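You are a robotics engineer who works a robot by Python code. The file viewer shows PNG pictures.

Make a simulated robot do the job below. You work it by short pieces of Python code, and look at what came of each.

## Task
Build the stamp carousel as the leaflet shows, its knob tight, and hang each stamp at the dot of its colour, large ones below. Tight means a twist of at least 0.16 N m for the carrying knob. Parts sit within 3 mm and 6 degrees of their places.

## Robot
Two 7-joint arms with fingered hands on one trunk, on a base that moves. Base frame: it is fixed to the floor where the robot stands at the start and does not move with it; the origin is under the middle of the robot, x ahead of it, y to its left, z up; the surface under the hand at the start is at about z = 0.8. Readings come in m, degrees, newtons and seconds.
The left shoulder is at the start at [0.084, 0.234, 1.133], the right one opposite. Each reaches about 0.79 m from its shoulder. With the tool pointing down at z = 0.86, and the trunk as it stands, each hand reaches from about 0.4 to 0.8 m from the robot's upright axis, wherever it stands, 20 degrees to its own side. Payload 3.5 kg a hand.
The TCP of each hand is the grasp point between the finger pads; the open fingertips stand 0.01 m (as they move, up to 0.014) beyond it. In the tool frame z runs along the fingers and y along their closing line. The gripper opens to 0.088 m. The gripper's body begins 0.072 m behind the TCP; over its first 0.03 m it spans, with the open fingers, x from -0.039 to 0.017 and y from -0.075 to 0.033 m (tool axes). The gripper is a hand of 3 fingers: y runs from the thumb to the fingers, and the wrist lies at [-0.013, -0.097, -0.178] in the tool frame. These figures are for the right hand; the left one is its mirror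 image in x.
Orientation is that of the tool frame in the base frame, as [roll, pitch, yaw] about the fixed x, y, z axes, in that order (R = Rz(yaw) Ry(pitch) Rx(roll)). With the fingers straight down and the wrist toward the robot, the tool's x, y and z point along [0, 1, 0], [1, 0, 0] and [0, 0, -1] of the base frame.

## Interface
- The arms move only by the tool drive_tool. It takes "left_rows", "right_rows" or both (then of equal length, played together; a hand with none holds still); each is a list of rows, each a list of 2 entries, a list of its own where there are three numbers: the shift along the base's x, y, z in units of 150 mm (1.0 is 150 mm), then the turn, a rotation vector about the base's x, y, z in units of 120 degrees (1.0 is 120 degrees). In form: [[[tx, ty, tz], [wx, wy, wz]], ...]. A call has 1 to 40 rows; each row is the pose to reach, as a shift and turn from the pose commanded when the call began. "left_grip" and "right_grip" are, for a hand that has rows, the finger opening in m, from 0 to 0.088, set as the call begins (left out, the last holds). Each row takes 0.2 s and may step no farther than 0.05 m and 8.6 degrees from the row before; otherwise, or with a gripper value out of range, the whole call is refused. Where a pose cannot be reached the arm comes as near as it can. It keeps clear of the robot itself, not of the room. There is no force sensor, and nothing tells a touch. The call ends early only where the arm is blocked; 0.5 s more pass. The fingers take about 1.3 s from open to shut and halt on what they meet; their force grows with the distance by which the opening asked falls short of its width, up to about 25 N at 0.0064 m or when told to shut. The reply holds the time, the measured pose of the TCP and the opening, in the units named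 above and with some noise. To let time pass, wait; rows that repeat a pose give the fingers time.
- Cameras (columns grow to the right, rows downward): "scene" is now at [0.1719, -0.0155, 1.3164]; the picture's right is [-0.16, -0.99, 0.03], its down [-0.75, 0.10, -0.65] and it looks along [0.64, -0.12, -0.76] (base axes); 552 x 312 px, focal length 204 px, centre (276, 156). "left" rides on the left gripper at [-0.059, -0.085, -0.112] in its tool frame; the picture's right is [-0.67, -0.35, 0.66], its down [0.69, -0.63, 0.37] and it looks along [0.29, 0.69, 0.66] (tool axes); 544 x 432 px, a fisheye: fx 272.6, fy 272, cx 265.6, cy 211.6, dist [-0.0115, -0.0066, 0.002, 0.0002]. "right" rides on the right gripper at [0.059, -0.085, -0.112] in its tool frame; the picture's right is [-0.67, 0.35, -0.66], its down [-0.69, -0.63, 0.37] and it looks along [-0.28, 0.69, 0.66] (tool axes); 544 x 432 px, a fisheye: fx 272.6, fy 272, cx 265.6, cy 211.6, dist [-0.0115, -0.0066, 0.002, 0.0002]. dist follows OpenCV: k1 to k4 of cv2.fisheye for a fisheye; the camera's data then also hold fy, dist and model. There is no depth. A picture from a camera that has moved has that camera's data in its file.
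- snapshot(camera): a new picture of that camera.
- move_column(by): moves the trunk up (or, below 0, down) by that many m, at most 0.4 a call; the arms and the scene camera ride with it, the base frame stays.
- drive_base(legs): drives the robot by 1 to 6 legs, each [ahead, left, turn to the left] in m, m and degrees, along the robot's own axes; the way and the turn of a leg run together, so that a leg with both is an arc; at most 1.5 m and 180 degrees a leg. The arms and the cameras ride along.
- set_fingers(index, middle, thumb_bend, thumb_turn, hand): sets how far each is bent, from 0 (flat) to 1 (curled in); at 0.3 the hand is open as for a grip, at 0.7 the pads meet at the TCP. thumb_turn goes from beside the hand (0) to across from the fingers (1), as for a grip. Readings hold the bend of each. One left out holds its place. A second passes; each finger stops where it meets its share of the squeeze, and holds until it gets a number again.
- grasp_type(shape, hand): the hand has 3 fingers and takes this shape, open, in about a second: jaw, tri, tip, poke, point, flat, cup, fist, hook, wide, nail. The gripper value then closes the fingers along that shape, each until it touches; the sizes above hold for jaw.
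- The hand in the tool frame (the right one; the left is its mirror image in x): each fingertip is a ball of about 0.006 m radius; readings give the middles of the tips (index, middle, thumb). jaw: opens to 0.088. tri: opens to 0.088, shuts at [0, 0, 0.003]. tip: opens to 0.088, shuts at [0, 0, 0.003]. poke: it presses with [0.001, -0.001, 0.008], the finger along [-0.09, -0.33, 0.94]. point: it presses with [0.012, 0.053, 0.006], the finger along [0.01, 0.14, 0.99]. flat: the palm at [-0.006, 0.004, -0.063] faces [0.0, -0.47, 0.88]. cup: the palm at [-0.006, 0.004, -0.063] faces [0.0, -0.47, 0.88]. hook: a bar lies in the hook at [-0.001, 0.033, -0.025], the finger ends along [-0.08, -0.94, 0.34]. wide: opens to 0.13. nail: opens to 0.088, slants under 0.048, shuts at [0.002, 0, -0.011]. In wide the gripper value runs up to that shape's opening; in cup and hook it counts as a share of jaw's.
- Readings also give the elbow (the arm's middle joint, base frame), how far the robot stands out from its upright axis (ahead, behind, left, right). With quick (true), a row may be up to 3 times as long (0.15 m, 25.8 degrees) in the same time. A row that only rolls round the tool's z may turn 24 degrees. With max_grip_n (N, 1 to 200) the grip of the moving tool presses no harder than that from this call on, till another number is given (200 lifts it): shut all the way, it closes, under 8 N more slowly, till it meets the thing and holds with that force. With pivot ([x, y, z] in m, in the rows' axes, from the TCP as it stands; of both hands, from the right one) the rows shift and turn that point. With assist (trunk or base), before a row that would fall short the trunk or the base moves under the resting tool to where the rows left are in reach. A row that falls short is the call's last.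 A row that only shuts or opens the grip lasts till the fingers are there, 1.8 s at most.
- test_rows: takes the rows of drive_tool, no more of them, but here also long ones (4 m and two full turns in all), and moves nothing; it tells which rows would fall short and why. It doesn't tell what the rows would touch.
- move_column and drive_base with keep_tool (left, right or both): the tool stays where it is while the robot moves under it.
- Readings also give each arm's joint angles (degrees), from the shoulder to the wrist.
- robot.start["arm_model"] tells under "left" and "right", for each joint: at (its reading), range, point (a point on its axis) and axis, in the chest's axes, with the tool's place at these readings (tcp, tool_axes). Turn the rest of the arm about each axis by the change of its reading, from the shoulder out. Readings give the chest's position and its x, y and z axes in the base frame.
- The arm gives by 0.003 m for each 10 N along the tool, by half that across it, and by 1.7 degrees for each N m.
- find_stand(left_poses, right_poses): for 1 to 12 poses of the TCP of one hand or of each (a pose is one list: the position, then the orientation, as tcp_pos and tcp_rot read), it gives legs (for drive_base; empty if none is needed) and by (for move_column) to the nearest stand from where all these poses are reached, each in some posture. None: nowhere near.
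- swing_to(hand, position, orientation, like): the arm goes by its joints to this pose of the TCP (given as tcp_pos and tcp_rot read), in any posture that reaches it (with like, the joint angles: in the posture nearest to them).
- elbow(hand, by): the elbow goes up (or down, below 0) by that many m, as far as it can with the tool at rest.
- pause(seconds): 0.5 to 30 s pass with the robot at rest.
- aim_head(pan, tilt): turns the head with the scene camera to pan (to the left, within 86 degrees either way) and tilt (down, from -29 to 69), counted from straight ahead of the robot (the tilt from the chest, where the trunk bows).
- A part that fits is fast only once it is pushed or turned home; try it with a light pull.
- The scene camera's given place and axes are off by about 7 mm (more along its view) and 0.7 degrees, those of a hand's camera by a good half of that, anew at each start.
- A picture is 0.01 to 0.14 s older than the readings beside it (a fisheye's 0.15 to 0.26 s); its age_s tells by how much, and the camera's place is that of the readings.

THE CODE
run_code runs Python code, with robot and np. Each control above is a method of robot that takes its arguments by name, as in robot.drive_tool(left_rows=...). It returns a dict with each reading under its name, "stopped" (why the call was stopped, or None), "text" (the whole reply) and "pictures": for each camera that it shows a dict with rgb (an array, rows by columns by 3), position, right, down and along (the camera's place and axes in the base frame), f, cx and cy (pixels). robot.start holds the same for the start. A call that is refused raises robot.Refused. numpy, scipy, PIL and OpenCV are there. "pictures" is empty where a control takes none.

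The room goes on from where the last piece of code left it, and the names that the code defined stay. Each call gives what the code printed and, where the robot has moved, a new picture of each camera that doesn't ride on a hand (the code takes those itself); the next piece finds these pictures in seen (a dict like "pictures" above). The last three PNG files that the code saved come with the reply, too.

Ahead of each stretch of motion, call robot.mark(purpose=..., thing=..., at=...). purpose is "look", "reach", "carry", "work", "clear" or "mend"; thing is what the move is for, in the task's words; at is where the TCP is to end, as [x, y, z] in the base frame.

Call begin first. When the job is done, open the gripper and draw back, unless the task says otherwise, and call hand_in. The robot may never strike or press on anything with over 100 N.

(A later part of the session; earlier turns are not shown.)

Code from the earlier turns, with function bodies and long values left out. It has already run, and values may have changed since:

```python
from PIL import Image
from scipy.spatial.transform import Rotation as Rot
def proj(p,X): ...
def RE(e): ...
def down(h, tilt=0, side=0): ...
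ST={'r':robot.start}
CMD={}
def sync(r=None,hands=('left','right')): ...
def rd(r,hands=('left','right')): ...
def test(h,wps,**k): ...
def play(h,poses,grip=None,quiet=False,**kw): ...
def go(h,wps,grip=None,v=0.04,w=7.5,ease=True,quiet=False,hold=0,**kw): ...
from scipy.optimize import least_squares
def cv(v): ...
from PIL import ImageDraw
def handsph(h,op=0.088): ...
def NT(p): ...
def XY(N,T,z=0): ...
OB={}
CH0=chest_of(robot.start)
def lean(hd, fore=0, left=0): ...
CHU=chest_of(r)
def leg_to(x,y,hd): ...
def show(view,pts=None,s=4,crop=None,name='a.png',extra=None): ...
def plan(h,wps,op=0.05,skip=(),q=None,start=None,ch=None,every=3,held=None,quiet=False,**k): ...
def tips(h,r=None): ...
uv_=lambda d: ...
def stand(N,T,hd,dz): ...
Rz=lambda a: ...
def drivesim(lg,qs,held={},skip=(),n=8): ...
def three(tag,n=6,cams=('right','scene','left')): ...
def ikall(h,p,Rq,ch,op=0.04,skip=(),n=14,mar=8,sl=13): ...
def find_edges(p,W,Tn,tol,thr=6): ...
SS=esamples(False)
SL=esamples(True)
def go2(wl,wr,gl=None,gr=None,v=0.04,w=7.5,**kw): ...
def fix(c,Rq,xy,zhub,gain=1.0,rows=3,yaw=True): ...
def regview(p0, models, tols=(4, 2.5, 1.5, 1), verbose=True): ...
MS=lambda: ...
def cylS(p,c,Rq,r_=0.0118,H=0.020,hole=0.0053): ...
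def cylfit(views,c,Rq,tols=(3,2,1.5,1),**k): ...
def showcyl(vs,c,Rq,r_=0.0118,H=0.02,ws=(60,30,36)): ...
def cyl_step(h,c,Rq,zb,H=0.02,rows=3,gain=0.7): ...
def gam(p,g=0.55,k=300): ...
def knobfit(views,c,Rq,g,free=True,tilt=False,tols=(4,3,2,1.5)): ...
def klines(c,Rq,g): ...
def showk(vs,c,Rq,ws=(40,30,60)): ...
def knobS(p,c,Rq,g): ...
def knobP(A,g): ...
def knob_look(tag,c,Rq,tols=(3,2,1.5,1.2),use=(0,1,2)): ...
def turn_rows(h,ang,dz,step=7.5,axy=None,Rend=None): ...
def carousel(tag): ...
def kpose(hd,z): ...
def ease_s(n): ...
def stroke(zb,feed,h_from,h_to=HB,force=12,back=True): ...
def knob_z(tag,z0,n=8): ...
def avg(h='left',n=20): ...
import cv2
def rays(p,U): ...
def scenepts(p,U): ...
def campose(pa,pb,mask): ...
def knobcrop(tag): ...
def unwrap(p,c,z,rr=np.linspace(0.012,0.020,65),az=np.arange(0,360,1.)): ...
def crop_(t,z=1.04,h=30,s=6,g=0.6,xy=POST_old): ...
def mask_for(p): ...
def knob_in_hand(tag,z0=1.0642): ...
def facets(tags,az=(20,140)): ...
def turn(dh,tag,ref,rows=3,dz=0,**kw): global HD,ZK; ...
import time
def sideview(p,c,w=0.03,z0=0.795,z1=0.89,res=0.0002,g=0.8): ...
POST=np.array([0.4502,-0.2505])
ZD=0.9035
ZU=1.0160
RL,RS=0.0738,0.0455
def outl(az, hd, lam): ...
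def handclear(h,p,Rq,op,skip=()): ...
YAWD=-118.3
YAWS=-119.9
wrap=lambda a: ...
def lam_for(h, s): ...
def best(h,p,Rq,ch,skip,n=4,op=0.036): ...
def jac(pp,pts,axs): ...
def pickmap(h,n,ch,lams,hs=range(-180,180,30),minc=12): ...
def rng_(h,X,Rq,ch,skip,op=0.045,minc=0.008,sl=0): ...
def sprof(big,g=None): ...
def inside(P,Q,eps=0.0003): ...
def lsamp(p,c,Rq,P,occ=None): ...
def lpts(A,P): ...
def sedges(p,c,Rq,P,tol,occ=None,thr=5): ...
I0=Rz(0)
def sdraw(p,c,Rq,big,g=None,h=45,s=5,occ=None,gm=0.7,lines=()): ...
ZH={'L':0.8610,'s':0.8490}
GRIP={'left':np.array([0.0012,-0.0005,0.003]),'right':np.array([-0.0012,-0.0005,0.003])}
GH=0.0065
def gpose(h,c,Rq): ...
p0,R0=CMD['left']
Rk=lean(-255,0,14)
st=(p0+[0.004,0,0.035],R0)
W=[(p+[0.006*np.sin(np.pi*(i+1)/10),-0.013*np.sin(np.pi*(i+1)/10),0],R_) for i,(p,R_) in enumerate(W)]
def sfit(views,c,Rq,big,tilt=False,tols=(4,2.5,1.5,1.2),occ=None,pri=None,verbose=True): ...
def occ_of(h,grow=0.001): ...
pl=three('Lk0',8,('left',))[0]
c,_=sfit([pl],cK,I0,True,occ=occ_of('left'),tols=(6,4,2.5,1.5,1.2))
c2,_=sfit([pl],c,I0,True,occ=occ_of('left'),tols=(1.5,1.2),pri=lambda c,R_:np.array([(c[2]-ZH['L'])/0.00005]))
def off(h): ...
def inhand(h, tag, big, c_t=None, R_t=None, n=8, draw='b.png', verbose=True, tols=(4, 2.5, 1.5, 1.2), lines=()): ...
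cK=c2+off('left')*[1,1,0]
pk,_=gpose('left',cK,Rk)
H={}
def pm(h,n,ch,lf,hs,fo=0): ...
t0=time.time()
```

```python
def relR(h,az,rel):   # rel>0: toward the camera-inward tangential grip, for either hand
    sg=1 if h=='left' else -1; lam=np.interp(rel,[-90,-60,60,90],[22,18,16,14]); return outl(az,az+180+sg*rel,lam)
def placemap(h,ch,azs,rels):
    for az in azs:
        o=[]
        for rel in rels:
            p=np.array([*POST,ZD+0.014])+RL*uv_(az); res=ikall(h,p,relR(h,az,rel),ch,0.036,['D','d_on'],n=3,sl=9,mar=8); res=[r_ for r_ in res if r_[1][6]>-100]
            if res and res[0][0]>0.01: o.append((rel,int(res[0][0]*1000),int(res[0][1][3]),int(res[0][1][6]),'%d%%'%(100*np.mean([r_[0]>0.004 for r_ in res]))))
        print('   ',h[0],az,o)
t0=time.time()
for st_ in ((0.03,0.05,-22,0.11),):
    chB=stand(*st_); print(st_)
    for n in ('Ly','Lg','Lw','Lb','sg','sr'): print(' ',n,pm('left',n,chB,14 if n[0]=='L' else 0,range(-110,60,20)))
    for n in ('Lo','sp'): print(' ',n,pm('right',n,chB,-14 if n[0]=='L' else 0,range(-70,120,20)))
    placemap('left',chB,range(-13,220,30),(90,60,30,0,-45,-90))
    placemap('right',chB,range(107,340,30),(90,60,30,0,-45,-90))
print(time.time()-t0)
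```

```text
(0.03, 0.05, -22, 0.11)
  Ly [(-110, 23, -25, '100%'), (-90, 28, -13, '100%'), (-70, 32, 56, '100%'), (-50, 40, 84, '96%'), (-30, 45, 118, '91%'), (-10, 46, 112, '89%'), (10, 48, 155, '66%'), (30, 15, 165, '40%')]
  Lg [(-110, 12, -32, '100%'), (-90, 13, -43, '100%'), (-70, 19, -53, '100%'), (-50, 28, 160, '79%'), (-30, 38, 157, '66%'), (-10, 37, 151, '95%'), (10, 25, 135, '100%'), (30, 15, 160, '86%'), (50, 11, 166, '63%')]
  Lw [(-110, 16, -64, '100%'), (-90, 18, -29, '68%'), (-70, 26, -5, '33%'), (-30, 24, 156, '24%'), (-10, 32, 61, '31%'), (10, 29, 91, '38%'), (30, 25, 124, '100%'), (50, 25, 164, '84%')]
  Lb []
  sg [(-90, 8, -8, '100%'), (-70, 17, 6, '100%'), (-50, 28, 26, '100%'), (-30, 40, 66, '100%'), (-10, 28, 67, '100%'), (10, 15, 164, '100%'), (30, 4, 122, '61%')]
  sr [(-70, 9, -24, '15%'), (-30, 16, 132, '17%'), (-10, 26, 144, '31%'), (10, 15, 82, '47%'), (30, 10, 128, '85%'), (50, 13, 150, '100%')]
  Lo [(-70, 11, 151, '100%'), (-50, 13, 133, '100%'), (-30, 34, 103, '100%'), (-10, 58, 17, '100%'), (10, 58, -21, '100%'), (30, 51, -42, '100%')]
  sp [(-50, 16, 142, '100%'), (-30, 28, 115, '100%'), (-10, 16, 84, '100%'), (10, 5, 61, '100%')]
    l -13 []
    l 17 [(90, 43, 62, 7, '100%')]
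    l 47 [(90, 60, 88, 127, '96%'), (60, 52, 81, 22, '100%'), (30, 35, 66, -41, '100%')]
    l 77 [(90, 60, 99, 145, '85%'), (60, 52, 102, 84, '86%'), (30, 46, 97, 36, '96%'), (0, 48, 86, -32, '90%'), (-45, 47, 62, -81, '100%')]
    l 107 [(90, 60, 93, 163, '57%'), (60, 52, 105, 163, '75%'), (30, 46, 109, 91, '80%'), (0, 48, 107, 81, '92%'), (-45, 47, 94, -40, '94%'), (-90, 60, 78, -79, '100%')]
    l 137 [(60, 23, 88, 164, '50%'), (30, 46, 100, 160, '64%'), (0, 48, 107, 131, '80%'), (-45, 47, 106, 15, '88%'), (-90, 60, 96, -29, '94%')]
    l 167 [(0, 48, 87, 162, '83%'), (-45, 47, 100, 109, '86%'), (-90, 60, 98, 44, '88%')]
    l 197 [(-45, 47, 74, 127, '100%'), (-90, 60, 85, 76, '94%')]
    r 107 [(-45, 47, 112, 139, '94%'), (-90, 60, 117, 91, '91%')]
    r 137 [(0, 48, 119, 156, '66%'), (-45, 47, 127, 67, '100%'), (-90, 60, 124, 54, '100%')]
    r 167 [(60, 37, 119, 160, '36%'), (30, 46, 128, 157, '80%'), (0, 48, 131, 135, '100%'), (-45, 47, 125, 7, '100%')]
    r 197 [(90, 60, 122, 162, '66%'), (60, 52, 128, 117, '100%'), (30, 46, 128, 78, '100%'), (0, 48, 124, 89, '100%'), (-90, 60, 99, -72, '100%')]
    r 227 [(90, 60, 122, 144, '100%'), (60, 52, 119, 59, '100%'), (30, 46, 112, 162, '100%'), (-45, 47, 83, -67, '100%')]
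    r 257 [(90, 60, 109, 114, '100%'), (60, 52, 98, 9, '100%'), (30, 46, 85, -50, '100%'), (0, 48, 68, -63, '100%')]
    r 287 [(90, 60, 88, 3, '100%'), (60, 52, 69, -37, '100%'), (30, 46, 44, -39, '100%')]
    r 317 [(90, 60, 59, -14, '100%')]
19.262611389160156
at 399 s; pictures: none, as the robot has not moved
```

```python
def relR(h,az,rel):
    sg=1 if h=='left' else -1; lam=np.interp(rel,[-90,-60,60,90],[22,18,16,14]); return outl(az,az+180+sg*rel,lam)
def gripR(h,hd,rel):  # tool orientation for a grip of type rel at heading hd
    sg=1 if h=='left' else -1; return relR(h,hd-180-sg*rel,rel)
def pm2(h,n,ch,rel,hs):
    X=np.array([*OB[n][0],0.870 if n[0]=='L' else 0.858]); o=[]
    for hd in hs:
        res=ikall(h,X,gripR(h,hd,rel),ch,0.045,[n],n=3,sl=0,mar=6); res=[r_ for r_ in res if r_[1][6]>-100]
        if res and res[0][0]>0.004: o.append((hd,int(res[0][0]*1000),res[0][2],int(res[0][1][6]),'%d%%'%(100*np.mean([r_[0]>0.004 for r_ in res]))))
    return o
for st_ in ((0.03,0.05,-22,0.11),(0.03,0.0,-15,0.11)):
    chB=stand(*st_); print(st_)
    for rel in (60,30,0,-45,-90): print(' Lb',rel,pm2('left','Lb',chB,rel,range(-90,70,20)))
    for rel in (-90,): print(' Lw',rel,pm2('left','Lw',chB,rel,range(-90,70,20))); print(' Ly',rel,pm2('left','Ly',chB,rel,range(-130,70,20))); print(' Lo',rel,pm2('right','Lo',chB,rel,range(-70,110,20)))
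    print(' Ly right',pm2('right','Ly',chB,90,range(-30,130,20)))
for st_ in ((0.15,0.0,-25,0.0),(0.15,0.0,-15,0.03)):
    chB=stand(*st_); print(st_)
    print(' Lp right',pm2('right','Lp',chB,90,range(-30,130,20))); print(' Lp left',pm2('left','Lp',chB,-90,range(-130,30,20)))
    for al in (-20,0,15): print('  Lr',al,rng_('right',np.array([0.689,-0.461,0.816]),lean(39.5,0,-al),chB,['Lr1','Lr2','table']))
    placemap('left',chB,(17,),(90,)); placemap('right',chB,(197,242,287),(90,))
```

```text
(0.03, 0.05, -22, 0.11)
 Lb 60 [(30, 4, 'sill', 120, '17%'), (50, 11, 'sill', 147, '66%')]
 Lb 30 [(10, 8, 'wall', 95, '5%'), (30, 14, 'sill', 98, '25%'), (50, 17, 'sill', 95, '100%')]
 Lb 0 [(-10, 10, 'wall', 64, '9%'), (10, 17, 'sill', 164, '25%'), (30, 16, 'sill', 98, '50%'), (50, 16, 'sill', 99, '100%')]
 Lb -45 [(-10, 23, 'wall', 145, '23%'), (10, 22, 'sill', 151, '45%'), (30, 18, 'sill', 159, '100%'), (50, 16, 'sill', 162, '100%')]
 Lb -90 [(-50, 6, 'sill', 0, '13%'), (-30, 22, 'wall', 111, '19%'), (-10, 36, 'sill', 122, '47%'), (10, 27, 'sill', 127, '95%'), (30, 20, 'sill', 132, '100%'), (50, 13, 'sill', 134, '100%')]
 Lw -90 [(-90, 12, 'Lg', 113, '16%'), (-70, 15, 'Lg', 108, '27%'), (-50, 24, 'Lg', 18, '52%'), (-30, 34, 'Lg', 46, '95%'), (-10, 42, 'Lg', 146, '100%'), (10, 33, 'Lg', 152, '100%'), (30, 23, 'Lg', 160, '100%'), (50, 17, 'Lg', 159, '100%')]
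 Ly -90 [(-110, 28, 'D', 33, '100%'), (-90, 25, 'D', 58, '100%'), (-70, 19, 'D', 43, '95%'), (-50, 20, 'D', 111, '91%'), (-30, 28, 'D', 123, '86%'), (-10, 36, 'D', 137, '91%'), (10, 7, 'd_on', 157, '100%')]
 Lo -90 [(-10, 22, 'd_on', 74, '100%'), (10, 43, 'D', 57, '100%'), (30, 51, 'tray', -21, '100%')]
 Ly right [(-30, 29, 'D', 146, '78%'), (-10, 31, 'd_on', 74, '86%'), (10, 5, 'd_on', 84, '88%')]
(0.03, 0.0, -15, 0.11)
 Lb 60 [(30, 4, 'sill', 144, '100%'), (50, 11, 'sill', 131, '100%')]
 Lb 30 [(10, 9, 'sill', 92, '100%'), (30, 14, 'sill', 148, '100%'), (50, 17, 'sill', 162, '100%')]
 Lb 0 [(-10, 11, 'sill', 83, '100%'), (10, 17, 'sill', 160, '100%'), (30, 16, 'sill', 165, '100%'), (50, 16, 'sill', 165, '100%')]
 Lb -45 [(-30, 4, 'sill', 90, '100%'), (-10, 28, 'sill', 143, '100%'), (10, 22, 'sill', 145, '100%'), (30, 18, 'sill', 148, '100%'), (50, 16, 'sill', 149, '100%')]
 Lb -90 [(-50, 6, 'sill', 46, '100%'), (-30, 31, 'sill', 67, '100%'), (-10, 36, 'sill', 105, '100%'), (10, 27, 'sill', 114, '100%'), (30, 20, 'sill', 118, '100%'), (50, 13, 'sill', 127, '100%')]
 Lw -90 [(-70, 15, 'Lg', 114, '100%'), (-50, 24, 'Lg', 22, '100%'), (-30, 34, 'Lg', 69, '100%'), (-10, 42, 'Lg', 78, '100%'), (10, 33, 'Lg', 140, '100%'), (30, 23, 'Lg', 147, '100%'), (50, 17, 'Lg', 149, '100%')]
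 Ly -90 [(-130, 33, 'D', -59, '100%'), (-110, 28, 'D', 127, '100%'), (-90, 25, 'D', -3, '100%'), (-70, 19, 'D', 33, '95%'), (-50, 20, 'D', 83, '91%'), (-30, 28, 'D', 123, '86%'), (-10, 36, 'D', 131, '91%'), (10, 7, 'd_on', 149, '95%')]
 Lo -90 [(-10, 22, 'd_on', 99, '100%'), (10, 43, 'D', 19, '100%'), (30, 51, 'tray', -6, '100%')]
 Ly right [(-30, 29, 'D', 153, '77%'), (-10, 31, 'd_on', 88, '85%'), (10, 5, 'd_on', 94, '79%')]
(0.15, 0.0, -25, 0.0)
 Lp right [(50, 18, 'd_on', -4, '85%'), (70, 51, 'd_on', -23, '88%'), (90, 55, 'D', -38, '84%'), (110, 20, 'd_on', -46, '50%')]
 Lp left [(-90, 18, 'd_on', 69, '71%'), (10, 7, 'd_on', 139, '30%')]
  Lr -20 (41, 'Lo', [104, 38, -127, 68, 159, -11, -64], '22/22', [0.93, 1.16])
  Lr 0 (81, 'Lo', [72, 28, -38, 41, 104, -76, -31], '19/19', [0.98, 1.09])
  Lr 15 None
    l 17 [(90, 43, 121, 61, '74%')]
    r 197 []
    r 242 []
    r 287 [(90, 60, 130, 77, '100%')]
(0.15, 0.0, -15, 0.03)
 Lp right [(50, 18, 'd_on', -8, '95%'), (70, 51, 'd_on', -28, '94%'), (90, 55, 'D', -25, '100%'), (110, 43, 'D', -40, '90%')]
 Lp left [(-90, 19, 'd_on', 62, '100%')]
  Lr -20 (41, 'Lo', [42, 29, -11, 75, 66, -75, -27], '17/17', [0.93, 1.16])
  Lr 0 (81, 'Lo', [56, 38, -30, 54, 100, -74, -28], '18/18', [0.97, 1.12])
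  Lr 15 None
    l 17 [(90, 43, 108, 49, '100%')]
    r 197 []
    r 242 []
    r 287 [(90, 60, 136, 63, '100%')]
at 399 s; pictures: none, as the robot has not moved
```

```python
print(CH0[0],CHU[0],np.round(CH0[1],3),robot.start['stands out'])
for st_ in ((0.125,0.03,-25,0.0),(0.125,0.0,-22,0.0),(0.14,0.04,-25,0.02)):
    chB=stand(*st_); print(st_)
    print(' Lp right',pm2('right','Lp',chB,90,range(50,130,20)))
    for al in (-20,-10,0): print('  Lr',al,rng_('right',np.array([0.689,-0.461,0.816]),lean(39.5,0,-al),chB,['Lr1','Lr2','table']))
    for rr in (RL,0.115):
        print('  k',rr,rng_('left',np.array([*POST,ZD+0.014])+rr*uv_(17),relR('left',17,90),chB,['D','d_on'],sl=0,op=0.02))
    placemap('right',chB,(197,242,265,287),(90,60))
```

```text
[ 0.026  -0.0006  1.1203] [-0.0149 -0.0007  1.2639] [[ 0.985  0.     0.174]
 [ 0.     1.    -0.001]
 [-0.174  0.001  0.985]] [0.587, 0.23, 0.421, 0.591]
(0.125, 0.03, -25, 0.0)
 Lp right [(50, 18, 'd_on', 5, '85%'), (70, 51, 'd_on', -23, '70%'), (90, 38, 'd_on', -42, '58%')]
  Lr -20 (41, 'Lo', [87, 43, -94, 58, 121, -30, -41], '20/20', [0.94, 1.13])
  Lr -10 (60, 'Lo', [67, 22, -15, 43, 80, -79, -38], '19/19', [0.98, 1.1])
  Lr 0 None
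  k 0.0738 (43, 'leaf', [62, 35, -44, 113, 87, -89, 58], '18/24', [0.88, 1.28])
  k 0.115 (8, 'leaf', [123, 47, -122, 109, 103, -12, 38], '2/23', [1.25, 1.26])
    r 197 []
    r 242 []
    r 265 [(60, 52, 130, 26, '100%')]
    r 287 [(90, 60, 124, 49, '100%'), (60, 52, 113, -17, '100%')]
(0.125, 0.0, -22, 0.0)
 Lp right [(50, 18, 'd_on', 6, '85%'), (70, 51, 'd_on', -15, '83%'), (90, 50, 'd_on', -40, '69%')]
  Lr -20 (41, 'Lo', [101, 41, -124, 63, 158, -15, -63], '21/21', [0.93, 1.15])
  Lr -10 (60, 'Lo', [63, 25, -19, 50, 80, -78, -31], '19/19', [0.96, 1.11])
  Lr 0 (81, 'Lo', [73, 23, -20, 29, 92, -81, -37], '18/18', [1.01, 1.07])
  k 0.0738 (43, 'leaf', [62, 36, -43, 112, 90, -88, 53], '17/23', [0.88, 1.27])
  k 0.115 (8, 'leaf', [120, 49, -119, 107, 116, -15, 22], '2/25', [1.24, 1.25])
    r 197 []
    r 242 []
    r 265 [(60, 52, 133, 56, '100%')]
    r 287 [(90, 60, 127, 76, '100%'), (60, 52, 116, -11, '100%')]
(0.14, 0.04, -25, 0.02)
 Lp right [(50, 18, 'd_on', 3, '85%'), (70, 51, 'd_on', -22, '76%'), (90, 47, 'd_on', -44, '66%'), (110, 10, 'knob', -52, '36%')]
  Lr -20 (41, 'Lo', [93, 41, -116, 59, 153, -18, -65], '20/20', [0.95, 1.14])
  Lr -10 (60, 'Lo', [62, 20, -10, 45, 76, -80, -40], '19/19', [0.98, 1.11])
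  Lr 0 None
  k 0.0738 (43, 'leaf', [82, 46, -75, 114, 81, -57, 63], '21/27', [0.89, 1.3])
  k 0.115 (7, 'leaf', [41, -12, -2, 108, 77, -140, 41], '0/22', '')
    r 197 []
    r 242 []
    r 265 [(60, 52, 130, 29, '100%')]
    r 287 [(90, 60, 125, 61, '100%'), (60, 52, 114, -22, '100%')]
at 399 s; pictures: none, as the robot has not moved
```

```python
def heldS(h,big):
    ct,Rt=H[h][:2]; zs=[(-0.052,0.018),(-0.03,0.01),(0.007,0.013)] if big else [(-0.04,0.014),(-0.022,0.01),(0.007,0.013)]
    return np.array([[*(ct+Rt.apply([0,0,z])),r_] for z,r_ in zs])
pk=CMD['left'][0]
wl=[(pk+[0,0,0.05],Rk,0.03)]+[(p+[0,0,0.025],R_) for p,R_ in W[::-1][1:7]]+[(np.array([0.58,-0.275,1.15]),lean(-178,0,16)),(np.array([0.50,-0.26,1.175]),lean(-155,0,14))]
qL,worst,fail=plan('left',wl,op=0.02,every=5,held=heldS('left',True)); print(worst,fail)
wr=[(np.array([0.07,-0.30,1.11]),down(-25))]
qR,worst,fail=plan('right',wr,op=0.04,every=6); print(worst,fail)
test('left',wl); test('right',wr)
B1=(0.125,0.0,-22); x,y,_=XY(*B1[:2]); lg=leg_to(x,y,B1[2]); print(lg)
drivesim(lg,{'left':qL,'right':qR},held={'left':heldS('left',True)})
```

```text
0 [ 0.923 -0.002  0.901]  [  20  100  -63   81  130 -101 -142] elbz 1.26 [(20, 'table', 32), (55, 'back', 17)] arm (55, 'back', 17) body 335
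5 [ 0.902 -0.043  0.966]  [  26  107  -60   88  138 -107 -131] elbz 1.30 [(63, 'back', 17), (70, 'sy', 32)] arm (63, 'back', 17) body 329
10 [ 0.87  -0.096  1.004]  [  33  106  -55   90  143 -114 -115] elbz 1.30 [(78, 'back', 17), (78, 'leaf', 10)] arm (78, 'back', 17) body 328
15 [ 0.828 -0.151  1.031]  [  40  102  -52   91  147 -119  -96] elbz 1.29 [(74, 'leaf', 10), (103, 'back', 17)] arm (99, 'leaf', 13) body 327
20 [ 0.779 -0.2    1.059]  [  49   98  -50   92  150 -121  -78] elbz 1.28 [(67, 'leaf', 7), (136, 'back', 17)] arm (105, 'leaf', 13) body 323
25 [ 0.721 -0.24   1.082]  [  56   92  -49   93  151 -118  -62] elbz 1.28 [(59, 'leaf', 6), (169, 'Lp', 32)] arm (115, 'leaf', 13) body 311
30 [ 0.661 -0.265  1.104]  [  63   88  -50   94  152 -114  -46] elbz 1.27 [(87, 'leaf', 0), (144, 'd_on', 4)] arm (143, 'leaf', 13) body 298
35 [ 0.625 -0.269  1.124]  [  68   83  -53   88  163 -118  -32] elbz 1.27 [(96, 'leaf', 32), (117, 'd_on', 32)] arm (143, 'leaf', 23) body 295
36 [ 0.618 -0.27   1.128] FAIL [  60   78  -39   87  163 -126  -22] elbz 1.24 [(96, 'leaf', 32), (111, 'd_on', 32)] arm (117, 'leaf', 24) body 294
37 [ 0.611 -0.271  1.132] FAIL [  54   74  -27   86  163 -132  -13] elbz 1.22 [(90, 'leaf', 24), (104, 'd_on', 32)] arm (90, 'leaf', 24) body 295
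38 [ 0.603 -0.272  1.137] FAIL [  51   72  -22   85  163 -134   -8] elbz 1.20 [(78, 'leaf', 24), (99, 'd_on', 32)] arm (78, 'leaf', 24) body 294
39 [ 0.596 -0.273  1.141] FAIL [  51   72  -22   84  163 -132   -7] elbz 1.20 [(77, 'leaf', 24), (93, 'd_on', 32)] arm (77, 'leaf', 24) body 294
40 [ 0.589 -0.274  1.145] FAIL [  49   67  -15   83  163 -137    1] elbz 1.19 [(59, 'leaf', 24), (88, 'd_on', 32)] arm (59, 'leaf', 24) body 288
41 [ 0.582 -0.275  1.149] FAIL [  49   67  -15   82  163 -135    2] elbz 1.19 [(58, 'leaf', 24), (84, 'd_on', 32)] arm (58, 'leaf', 24) body 287
42 [ 0.572 -0.274  1.152] FAIL [  50   66  -15   84  163 -134    6] elbz 1.18 [(57, 'leaf', 24), (80, 'd_on', 32)] arm (57, 'leaf', 24) body 285
43 [ 0.562 -0.272  1.156] FAIL [  52   66  -16   87  163 -132    9] elbz 1.19 [(60, 'leaf', 24), (76, 'd_on', 32)] arm (60, 'leaf', 24) body 283
45 [ 0.541 -0.268  1.162]  [  53   65  -16   92  160 -127   15] elbz 1.19 [(61, 'leaf', 24), (67, 'knob', 32)] arm (61, 'leaf', 24) body 279
49 [ 0.5   -0.26   1.175]  [  51   65  -13  103  148 -115   26] elbz 1.18 [(40, 'knob', 32), (57, 'leaf', 24)] arm (57, 'leaf', 24) body 230
(20, 'table', 32) True
0 [ 0.296 -0.333  1.044]  [ 76  33 -59  87 108 -73   5] elbz 1.19 [(87, 'd_on', 0), (119, 'knob', 6)] arm (159, 'd_on', 13) body 187
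6 [ 0.211 -0.321  1.069]  [ 72  48 -56 100 111 -74   9] elbz 1.20 [(163, 'd_on', 3), (194, 'knob', 3)] arm (232, 'd_on', 13) body 206
12 [ 0.126 -0.308  1.094]  [ 68  64 -51 108 117 -74   8] elbz 1.22 [(246, 'd_on', 3), (276, 'knob', 3)] arm (312, 'd_on', 13) body 202
16 [ 0.07 -0.3   1.11]  [ 65  73 -47 110 123 -75   5] elbz 1.24 [(303, 'd_on', 3), (330, 'D', 0)] arm (368, 'd_on', 13) body 205
(87, 'd_on', 0) False
left hand would fall short: row 16, 17, 18, 19 (row 16: joint 5 at its end (1 is at the shoulder); short by 0.006 m and 2.0 degrees; another posture of the arm reaches the last pose; with assist the robot looks for a place from which the rows are in reach)
left fingertips at the last pose, as now bent (base frame): [[0.483, -0.261, 1.173], [0.492, -0.273, 1.17], [0.516, -0.251, 1.173]]
every row is in reach
right fingertips at the last pose, as now bent (base frame): [[0.098, -0.307, 1.108], [0.092, -0.32, 1.108], [0.045, -0.286, 1.109]]
[0.09441592819923798, -0.24618184182565672, 68.1]
0.00 [0.17 0.24] [[(40, 'knob', 32), (57, 'leaf', 24)], [(306, 'd_on', 3), (334, 'D', 0)]] leg 0.14 wall 0.07
0.12 [0.15 0.22] [[(59, 'leaf', 24), (62, 'knob', 32)], [(277, 'd_on', 3), (305, 'knob', 3)]] leg 0.19 wall 0.08
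0.25 [0.13 0.19] [[(75, 'leaf', 24), (91, 'knob', 32)], [(247, 'd_on', 3), (273, 'knob', 3)]] leg 0.24 wall 0.11
0.38 [0.12 0.16] [[(74, 'leaf', 32), (111, 'd_on', 32)], [(217, 'd_on', 0), (240, 'knob', 3)]] leg 0.22 wall 0.14
0.50 [0.11 0.13] [[(68, 'leaf', 32), (125, 'wall', 24)], [(187, 'd_on', 0), (208, 'knob', 3)]] leg 0.19 wall 0.18
0.62 [0.11 0.1 ] [[(80, 'leaf', 32), (97, 'wall', 24)], [(159, 'd_on', 0), (178, 'knob', 3)]] leg 0.16 wall 0.23
0.75 [0.11 0.06] [[(76, 'wall', 24), (98, 'leaf', 32)], [(135, 'd_on', 0), (150, 'knob', 3)]] leg 0.12 wall 0.29
0.88 [0.11 0.03] [[(65, 'wall', 24), (120, 'leaf', 32)], [(117, 'd_on', 0), (128, 'knob', 3)]] leg 0.08 wall 0.35
1.00 [0.12 0.  ] [[(62, 'wall', 24), (145, 'leaf', 32)], [(106, 'd_on', 0), (112, 'knob', 0)]] leg 0.03 wall 0.39
at 399 s; pictures: scene
```

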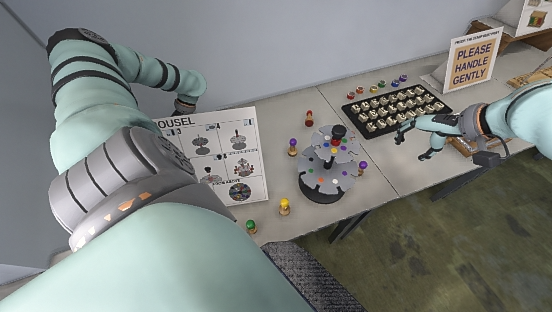

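```python
wl=[(pk+[0,0,0.05],Rk,0.03)]+[(p+[0,0,0.025],R_) for p,R_ in W[::-1][1:7]]+[(np.array([0.58,-0.255,1.135]),Rot.from_rotvec([-0.12,-0.2,0])*lean(-165,0,0)),(np.array([0.49,-0.225,1.17]),lean(-148,0,14))]
qL,worst,fail=plan('left',wl,op=0.02,every=7,held=heldS('left',True)); print(worst,fail)
t=test('left',wl)
if 'every row' in t['text'] and not fail:
    robot.mark(purpose='carry',thing='large black stamp',at=list(wl[-1][0]))
    r=go2(wl,wr,v=0.035,w=7,max_grip_n=8)
    H['left']=inhand('left','Lk2',True,*H['left'][:2])
    drivesim(lg,{'left':np.array(r['left_joint angles']),'right':np.array(r['right_joint angles'])},held={'left':heldS('left',True)})
```

```text
0 [ 0.923 -0.002  0.9  ]  [  20  100  -63   81  130 -101 -142] elbz 1.26 [(19, 'table', 32), (55, 'back', 17)] arm (55, 'back', 17) body 335
7 [ 0.893 -0.061  0.986]  [  28  108  -58   89  140 -110 -126] elbz 1.31 [(67, 'back', 17), (81, 'leaf', 10)] arm (67, 'back', 17) body 328
14 [ 0.839 -0.139  1.025]  [  38  103  -52   91  147 -118 -101] elbz 1.30 [(75, 'leaf', 10), (96, 'back', 17)] arm (96, 'back', 17) body 328
21 [ 0.771 -0.207  1.063]  [  50   97  -50   92  150 -121  -76] elbz 1.28 [(66, 'leaf', 7), (141, 'back', 17)] arm (106, 'leaf', 13) body 321
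28 [ 0.686 -0.256  1.094]  [  59   90  -49   95  150 -115  -53] elbz 1.27 [(70, 'leaf', 3), (157, 'd_on', 4)] arm (128, 'leaf', 13) body 303
35 [ 0.627 -0.26   1.116]  [ 60  92 -46 103 146 -98 -38] elbz 1.28 [(95, 'leaf', 34), (124, 'd_on', 32)] arm (152, 'leaf', 13) body 288
42 [ 0.575 -0.253  1.137]  [ 60  96 -44 114 139 -80 -20] elbz 1.30 [(86, 'd_on', 32), (105, 'leaf', 32)] arm (165, 'leaf', 23) body 245
49 [ 0.516 -0.234  1.16 ]  [ 65  93 -46 115 146 -79   0] elbz 1.30 [(47, 'knob', 32), (65, 'd_on', 32)] arm (163, 'leaf', 23) body 201
52 [ 0.49  -0.225  1.17 ]  [ 66  92 -46 116 148 -76   8] elbz 1.30 [(35, 'knob', 32), (58, 'slL', 32)] arm (162, 'leaf', 23) body 185
(19, 'table', 32) False
every row is in reach
left fingertips at the last pose, as now bent (base frame): [[0.473, -0.228, 1.168], [0.483, -0.239, 1.165], [0.505, -0.214, 1.168]]
left t 405.0 [0.4896, -0.2267, 1.1699] [179.8, 13.9, -58.1] open 0.0154 J [64.2, 92.4, -44.5, 117.0, 148.2, -75.8, 7.1] elb [0.7719, 0.0081, 1.296]
right t 405.0 [0.0701, -0.2997, 1.1106] [-179.7, 0.1, 64.9] open 0.0434 J [65.3, 73.5, -48.0, 111.5, 122.3, -74.2, 6.5] elb [-0.225, -0.0694, 1.2438]
  held: underside [ 0.4917 -0.2261  1.1596] tilt [ 2.1 -1.7] grip centre in tool [ 1.7 -2.2  3.5] tips [[-0.0047, 0.0137, 0.0025], [0.0098, 0.0112, 0.0028], [0.0006, -0.017, 0.0033]] 0.0154
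0.00 [0.17 0.24] [[(38, 'knob', 32), (62, 'slL', 32)], [(305, 'd_on', 3), (334, 'D', 0)]] leg 0.14 wall 0.07
0.12 [0.15 0.22] [[(63, 'knob', 32), (79, 'd_on', 32)], [(276, 'd_on', 3), (303, 'knob', 3)]] leg 0.19 wall 0.08
0.25 [0.13 0.19] [[(91, 'd_on', 32), (91, 'knob', 32)], [(246, 'd_on', 3), (271, 'knob', 3)]] leg 0.24 wall 0.11
0.38 [0.12 0.16] [[(84, 'wall', 24), (99, 'leaf', 32)], [(216, 'd_on', 0), (239, 'knob', 3)]] leg 0.22 wall 0.14
0.50 [0.11 0.13] [[(54, 'wall', 24), (101, 'leaf', 32)], [(186, 'd_on', 0), (207, 'knob', 3)]] leg 0.19 wall 0.18
0.62 [0.11 0.1 ] [[(33, 'wall', 24), (114, 'leaf', 32)], [(159, 'd_on', 0), (177, 'knob', 3)]] leg 0.16 wall 0.23
0.75 [0.11 0.06] [[(22, 'wall', 24), (131, 'leaf', 32)], [(135, 'd_on', 0), (149, 'knob', 3)]] leg 0.12 wall 0.29
0.88 [0.11 0.03] [[(20, 'wall', 24), (151, 'leaf', 32)], [(118, 'd_on', 0), (126, 'knob', 0)]] leg 0.08 wall 0.35
1.00 [0.12 0.  ] [[(28, 'wall', 24), (174, 'leaf', 32)], [(107, 'd_on', 0), (110, 'knob', 0)]] leg 0.03 wall 0.39
at 405 s; pictures: scene, b.png
```

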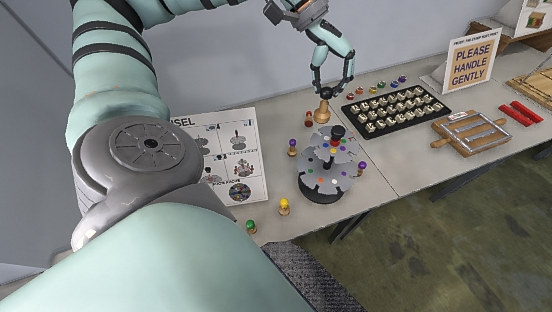

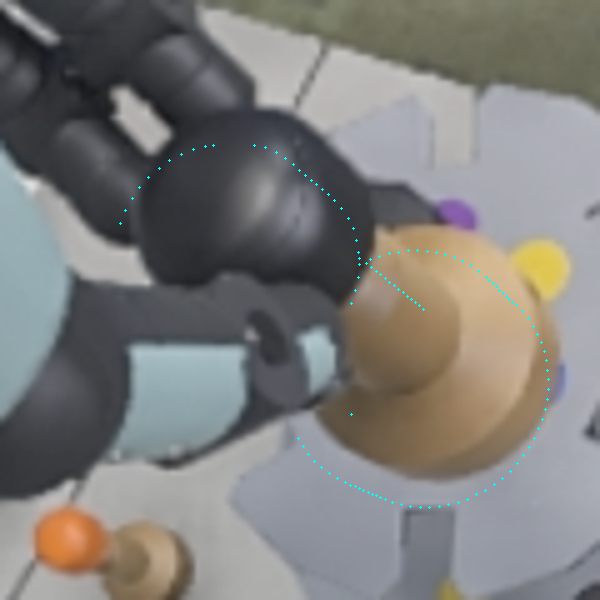

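```python
def escore(p,W,Tn,G=None):
    im=G; uv=proj(p,W); t=proj(p,W+Tn*0.0005)-uv; t/=np.linalg.norm(t,axis=1)[:,None]; nn=np.c_[-t[:,1],t[:,0]]
    a=(uv+nn*1.0).astype(np.float32); b=(uv-nn*1.0).astype(np.float32)
    d=cv2.remap(im,a[None,:,0],a[None,:,1],cv2.INTER_LINEAR)[0]-cv2.remap(im,b[None,:,0],b[None,:,1],cv2.INTER_LINEAR)[0]
    return np.minimum(np.linalg.norm(d,axis=1),30).mean()
def coarse(p,c,Rq,big,occ,rad=0.007,tl=(0,)):
    G=cv2.GaussianBlur((255*(p['rgb']/255.)**0.7).astype(np.float32),(0,0),0.8); P=sprof(big); A=lsamp(p,c,Rq,P,occ); X,T_=lpts(A,P)
    d=c-p['position']; d/=np.linalg.norm(d); e1=np.cross(d,[0,0,1]); e1/=np.linalg.norm(e1); e2=np.cross(d,e1); best=(-1,)
    for ta in tl:
        for tb in tl:
            R2=Rot.from_rotvec(np.radians([ta,tb,0]))*Rq; W0=R2.apply(X); T2=R2.apply(T_)
            for a in np.arange(-rad,rad+1e-6,0.0008):
                for b in np.arange(-rad,rad+1e-6,0.0008):
                    cc=c+a*e1+b*e2; sc=escore(p,cc+W0,T2,G)
                    if sc>best[0]: best=(sc,cc,R2)
    return best[1],best[2]
def inhand(h,tag,big,c_t=None,R_t=None,n=8,draw='b.png',verbose=True,lines=()):
    r=ST['r']; p=three(tag,n,(h,))[0]; Rt=RE(r[h+'_tcp_rot']); pt=np.array(r[h+'_tcp_pos'])
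    if c_t is None: c=pt+Rt.apply(GRIP[h])-[0,0,GH]; Rq=I0
    else: c=pt+Rt.apply(c_t); Rq=Rt*R_t
    oc=occ_of(h); c,Rq=coarse(p,c,Rq,big,oc,0.0056,(-4,0,4)); c0=c.copy()
    c,Rq=sfit([p],c,Rq,big,tilt=True,occ=oc,tols=(2.5,2,1.5,1.2),verbose=False,pri=lambda c_,R_:(c_-c0)/0.002)
    ct=Rt.inv().apply(c-pt); gc=Rt.inv().apply(c+GH*Rq.apply([0,0,1])-pt); tp=Rq.inv().apply(tips(h)-c)
    if verbose: print('  held: underside',np.round(c,4),'tilt',np.round(np.degrees(np.arcsin(Rq.apply([0,0,1])[:2])),1),'grip centre in tool',np.round(gc*1000,1),'tips (r,z)',np.round(np.c_[np.hypot(tp[:,0],tp[:,1]),tp[:,2]]*1000,1).tolist(),r[h+'_opening'])
    if draw: Image.fromarray(sdraw(p,c,Rq,big,occ=oc,h=60,lines=lines)).save(draw)
    return ct,Rt.inv()*Rq,c,Rq,p
t0=time.time(); H['left']=inhand('left','Lk2',True); print(time.time()-t0)
ps=three('Lk2',8,('scene',))[0]
c,Rq=sfit([H['left'][4],ps],H['left'][2],H['left'][3],True,tilt=True,occ=occ_of('left'),tols=(2.5,2,1.5))
Image.fromarray(sdraw(ps,c,Rq,True,h=35,s=10)).save('a.png')
```

```text
held: underside [ 0.4869 -0.2245  1.1589] tilt [ 1.5 -1.7] grip centre in tool [-1.8  1.1  5.1] tips (r,z) [[12.8, 9.5], [15.6, 6.3], [18.3, 7.8]] 0.0154
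4.497956991195679
  stamp [ 0.487  -0.2245  1.1588] tilt [ 1.4 -1.9] n 286 inl 274 med 0.25
at 405 s; pictures: b.png, a.png
```

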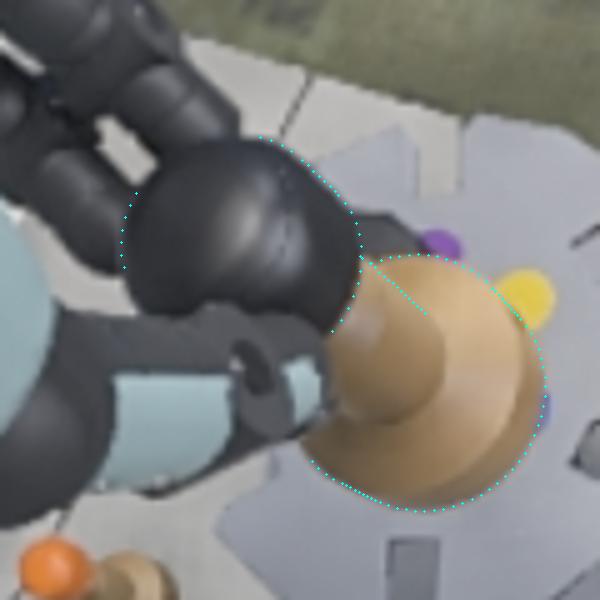

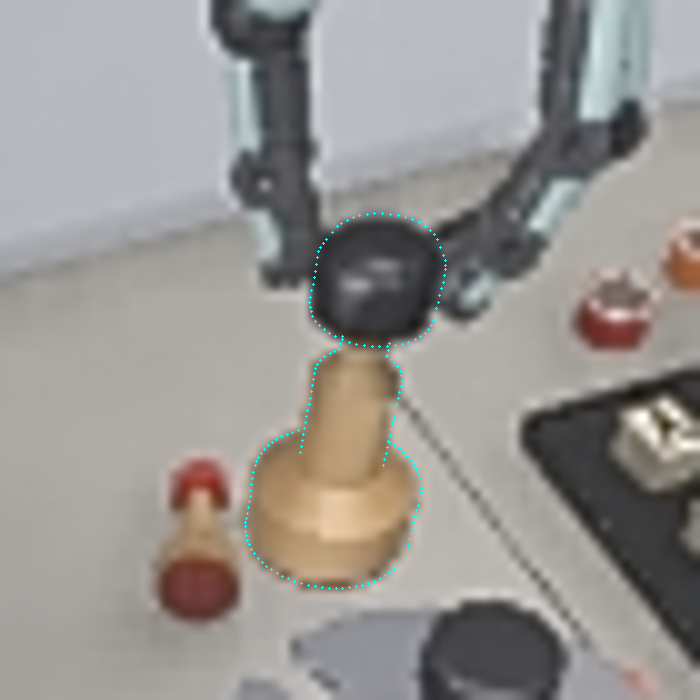

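```python
GRIP['left']=np.array([-0.0003,0.0006,0.003])
B1=(0.125,-0.01,-25); x,y,_=XY(*B1[:2]); lg=leg_to(x,y,B1[2]); print(lg)
r=ST['r']; drivesim(lg,{'left':np.array(r['left_joint angles']),'right':np.array(r['right_joint angles'])},held={'left':heldS('left',True)})
robot.mark(purpose='carry',thing='large black stamp',at=[0.565,-0.25,0.92])
r=robot.drive_base(legs=[lg]); ST['r']=r; sync(r); rd(r); print(r['stopped'],r['robot x, y, heading'],NT([*r['robot x, y, heading'][:2],0]),r['stands out'])
r=robot.aim_head(pan=-5,tilt=48); ST['r']=r
H['left']=inhand('left','Lk3',True,*H['left'][:2])
ps=three('Lk3',8,('scene',))[0]; show(ps,{},2.5,None,'a.png')
```

```text
[0.10600230913385524, -0.2512546369891123, 65.1]
0.00 [0.17 0.24] [[(36, 'knob', 32), (60, 'slL', 32)], [(305, 'd_on', 3), (334, 'D', 0)]] leg 0.14 wall 0.07
0.12 [0.15 0.22] [[(56, 'knob', 32), (77, 'd_on', 32)], [(279, 'd_on', 3), (307, 'knob', 3)]] leg 0.19 wall 0.08
0.25 [0.13 0.19] [[(81, 'knob', 32), (86, 'd_on', 32)], [(253, 'd_on', 3), (279, 'knob', 3)]] leg 0.24 wall 0.11
0.38 [0.12 0.16] [[(97, 'wall', 24), (100, 'd_on', 32)], [(227, 'd_on', 0), (251, 'knob', 3)]] leg 0.22 wall 0.14
0.50 [0.11 0.12] [[(70, 'wall', 24), (103, 'leaf', 32)], [(201, 'd_on', 0), (222, 'knob', 3)]] leg 0.19 wall 0.18
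0.62 [0.11 0.09] [[(51, 'wall', 24), (110, 'leaf', 32)], [(176, 'd_on', 0), (195, 'knob', 3)]] leg 0.16 wall 0.23
0.75 [0.11 0.06] [[(40, 'wall', 24), (124, 'leaf', 32)], [(154, 'd_on', 0), (171, 'knob', 3)]] leg 0.12 wall 0.29
0.88 [0.11 0.02] [[(38, 'wall', 24), (140, 'leaf', 32)], [(136, 'd_on', 0), (150, 'knob', 3)]] leg 0.08 wall 0.35
1.00 [ 0.12 -0.01] [[(45, 'wall', 24), (159, 'leaf', 32)], [(123, 'd_on', 0), (134, 'knob', 0)]] leg 0.04 wall 0.41
left t 408.4 [0.5515, -0.0106, 1.169] [179.8, 13.9, 6.8] open 0.0166 J [64.0, 92.5, -44.5, 117.2, 148.1, -75.6, 7.1] elb [0.4622, 0.347, 1.2983]
right t 408.4 [0.4412, -0.4199, 1.1113] [-179.7, 0.1, 129.9] open 0.0434 J [65.3, 73.6, -48.0, 111.5, 122.3, -74.2, 6.5] elb [0.1091, -0.5904, 1.2475]
None [0.1071, -0.0657, -25.0] [ 0.1248 -0.0145  0.    ] [0.491, 0.265, 0.588, 0.55]
  held: underside [ 0.5497 -0.0105  1.1597] tilt [2.3 0.7] grip centre in tool [-1.9  0.5  4.1] tips (r,z) [[13.4, 8.6], [15.3, 5.7], [17.7, 6.9]] 0.0166
at 410 s; pictures: scene, b.png, a.png
```

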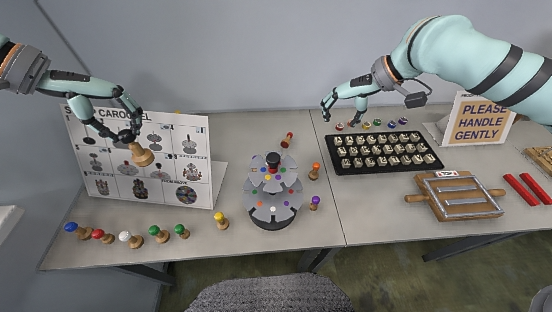

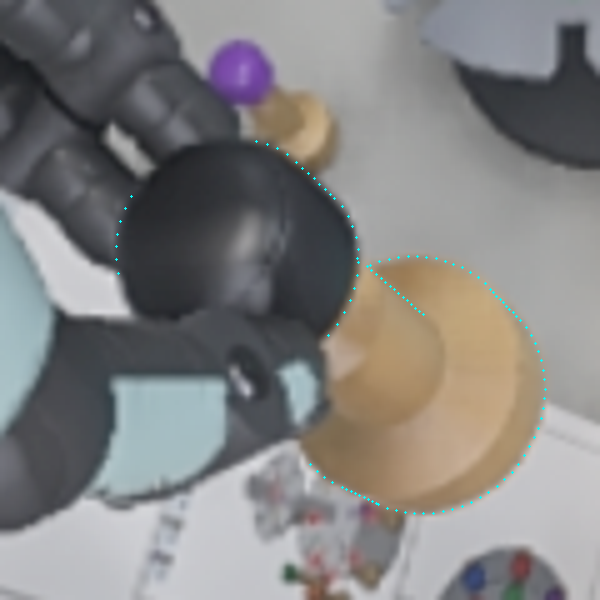

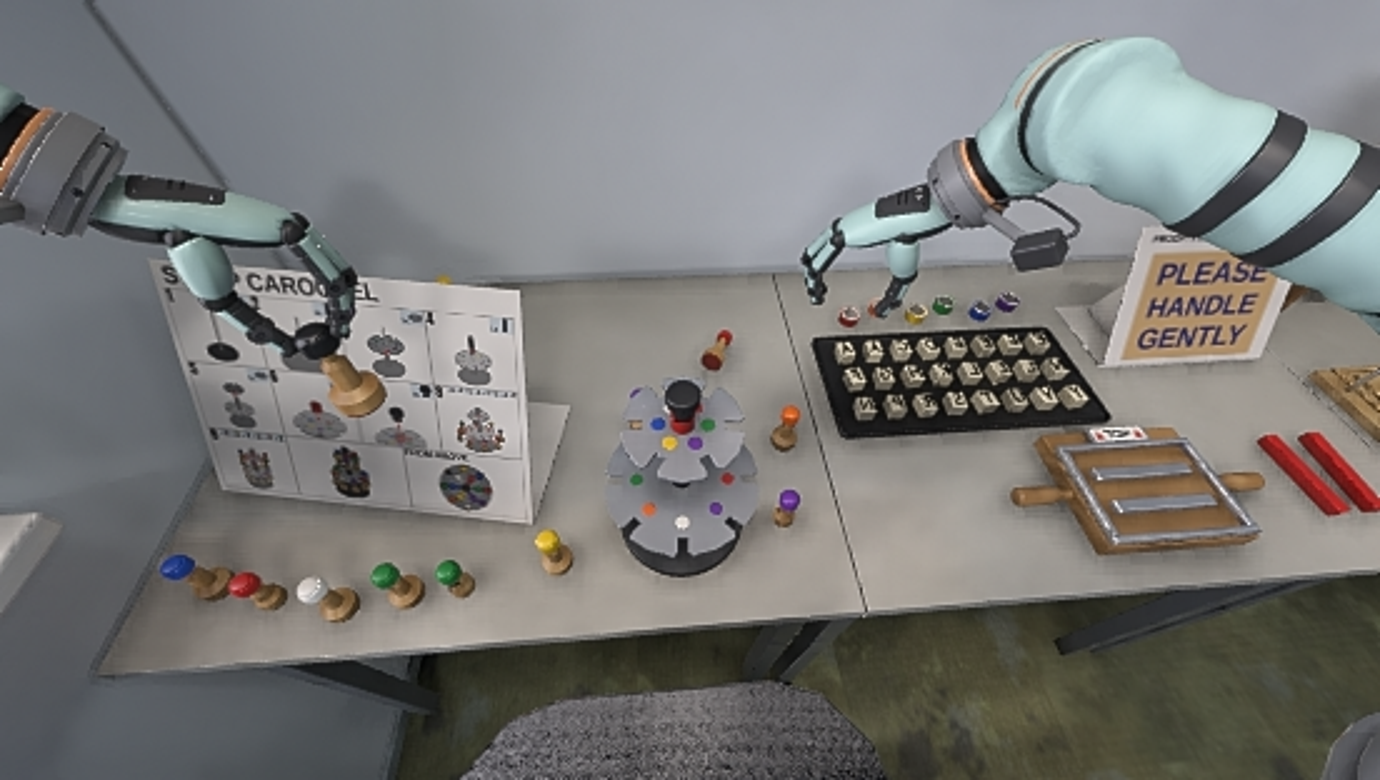

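```python
def dsamp(big):
    S_=SL if big else SS; X=np.array([s[0] for s in S_]); T_=np.array([s[1] for s in S_]); kind=np.zeros(len(X))
    n,rdot,rr=(8,DOT[0],DOT[2]) if big else (6,DOT[1],DOT[3]); a=np.arange(14)*2*np.pi/14
    Xd=np.vstack([rdot*uv_(360/n*k)+rr*np.c_[np.cos(a),np.sin(a),0*a] for k in range(n)]); Td=np.vstack([np.c_[-np.sin(a),np.cos(a),0*a]]*n)
    return np.vstack([X,X-[0,0,0.004],Xd]),np.vstack([T_,T_,Td]),np.r_[kind,kind+1,np.full(len(Xd),2)]
DOT=[0.0526,0.0246,0.006,0.006]; HUNG={}   # name -> (big, slot angle on its disc)
CAR=dict(xy=POST.copy(),Y=YAWD,U=YAWS,zd=ZD,dzu=ZU-ZD)
def hung_sph(C):
    o=[]
    for n,(big,a) in HUNG.items():
        c=np.array([*C['xy'],C['zd']+(0 if big else C['dzu'])])+(RL if big else RS)*uv_((C['Y'] if big else C['U'])+a)
        o+=[[*(c+[0,0,z]),r_] for z,r_ in ([(0.006,0.0145),(-0.02,0.01),(-0.033,0.01),(-0.052,0.02)] if big else [(0.006,0.0145),(-0.02,0.01),(-0.04,0.016)])]
    return np.array(o).reshape(-1,4)
def vis(p,W,occ,C,big):
    D=p['position']-W; Ln=np.linalg.norm(D,axis=1); D/=Ln[:,None]; ok=np.ones(len(W),bool)
    post=np.array([[*C['xy'],C['zd']+z,0.0135] for z in np.arange(0.008,0.15,0.008)]+[[*C['xy'],C['zd']+0.155,0.018]])
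    occ=np.vstack([occ,post]) if occ is not None else post
    v=occ[None,:,:3]-W[:,None]; t=np.clip((v*D[:,None]).sum(2),0,Ln[:,None]-0.03); ok&=(np.linalg.norm(v-t[...,None]*D[:,None],axis=2)>occ[None,:,3]).all(1)
    if big:
        t=(C['zd']+C['dzu']-W[:,2])/D[:,2]; Q=W+D*t[:,None]; ok&=~((t>0)&(t<Ln)&(np.linalg.norm(Q[:,:2]-C['xy'],axis=1)<0.064))
    u=proj(p,W); ok&=((-D)@p['along']>0.35)&(u[:,0]>4)&(u[:,1]>4)&(u[:,0]<p['rgb'].shape[1]-5)&(u[:,1]<p['rgb'].shape[0]-5)
    if p.get('model')=='fisheye': ok&=np.hypot(u[:,0]-p['cx'],u[:,1]-p['cy'])<280
    return ok
def cworld(C,big,X): return np.array([*C['xy'],C['zd']+(0 if big else C['dzu'])])+Rz(C['Y'] if big else C['U']).apply(X)
def csel(p,C,big,occ):
    X,T_,kd=dsamp(big); W=cworld(C,big,X); Tw=Rz(C['Y'] if big else C['U']).apply(T_); out=np.c_[Tw[:,1],-Tw[:,0],0*kd]; D=p['position']-W; D/=np.linalg.norm(D,axis=1)[:,None]; fc=(out*D).sum(1)
    ok=vis(p,W,occ,C,big)&((kd==2)|((kd==0)&((fc<0)|(fc>0.3)))|((kd==1)&(fc>0.15)&((np.hypot(X[:,0],X[:,1])>(0.086 if big else 0.057))|(fc<0.6))))
    return X[ok],W[ok],Tw[ok],kd[ok]
def cfit(views,C0,occ=None,tols=(4,2.5,1.5,1.2),zs=0.002,verbose=True,which=(True,False)):
    C=dict(C0)
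    for tol in tols:
        oc=np.vstack([o for o in (occ,hung_sph(C)) if o is not None]); D=[]
        for p in views:
            for big in which:
                X,W,Tw,kd=csel(p,C,big,oc)
                if len(X)<3: continue
                E=find_edges(p,W,Tw,tol,thr=5)
                if E: D.append((p,big,X[[e[0] for e in E]],np.array([e[1] for e in E]),np.array([e[2] for e in E])))
        def up(x): return dict(C,xy=C['xy']+x[:2],zd=C['zd']+x[2],Y=C['Y']+x[3],U=C['U']+x[4])
        def fr(x):
            C2=up(x); return np.concatenate([((proj(p,cworld(C2,big,X))-U)*Nn).sum(1)/0.35 for p,big,X,U,Nn in D]+[np.full(9,(C2['zd']-C0['zd'])/zs),x[3:]/20])
        s=least_squares(fr,np.zeros(5),loss='cauchy',x_scale=[.001]*3+[1,1]); C=up(s.x)
    C['q']=(int((np.abs(s.fun)<2).sum()),len(s.fun))
    if verbose: print('  carousel',np.round(C['xy'],4),'zd %.4f Y %.1f U %.1f'%(C['zd'],C['Y'],C['U']),'inl',C['q'],[len(d[2]) for d in D],'med %.2f'%(np.median(np.abs(s.fun))*.35))
    return C
def clines(p,C,occ=None):
    oc=np.vstack([o for o in (occ,hung_sph(C)) if o is not None]); return [csel(p,C,b_,oc)[1] for b_ in (True,False)]
def cdraw(p,C,occ=None,s=3,name='a.png',crop=None,extra=()):
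    Ws=clines(p,C,occ); U=proj(p,np.vstack(Ws)); crop=crop or (int(max(U[:,0].min()-25,0)),int(max(U[:,1].min()-25,0)),int(U[:,0].max()+25),int(U[:,1].max()+25))
    im=Image.fromarray((255*(p['rgb']/255.)**0.8).astype(np.uint8)).crop(crop); im=im.resize((int(im.width*s),int(im.height*s)),Image.BICUBIC); d=ImageDraw.Draw(im)
    for x,y in (U-crop[:2]+.5)*s: d.ellipse([x-1,y-1,x+1,y+1],fill=(255,0,255))
    for W in extra:
        for x,y in (proj(p,W)-crop[:2]+.5)*s: d.ellipse([x-1,y-1,x+1,y+1],fill=(0,255,255))
    im.save(name)
C1=cfit([ps],CAR); cdraw(ps,C1,s=8)
C2=cfit([cv('Rt10')],CAR); cdraw(cv('Rt10'),C2,s=5,name='b.png')
C3=cfit([cv('Lt10')],CAR); cdraw(cv('Lt10'),C3,s=4,name='c.png')
```

```text
carousel [ 0.4525 -0.2523] zd 0.9005 Y -118.2 U -120.3 inl (655, 731) [359, 361] med 0.29
  carousel [ 0.452  -0.2502] zd 0.9027 Y -118.0 U -119.7 inl (568, 764) [430, 323] med 0.39
  carousel [ 0.4509 -0.2528] zd 0.9022 Y -118.2 U -119.8 inl (304, 374) [156, 207] med 0.27
at 410 s; pictures: a.png, b.png, c.png
```

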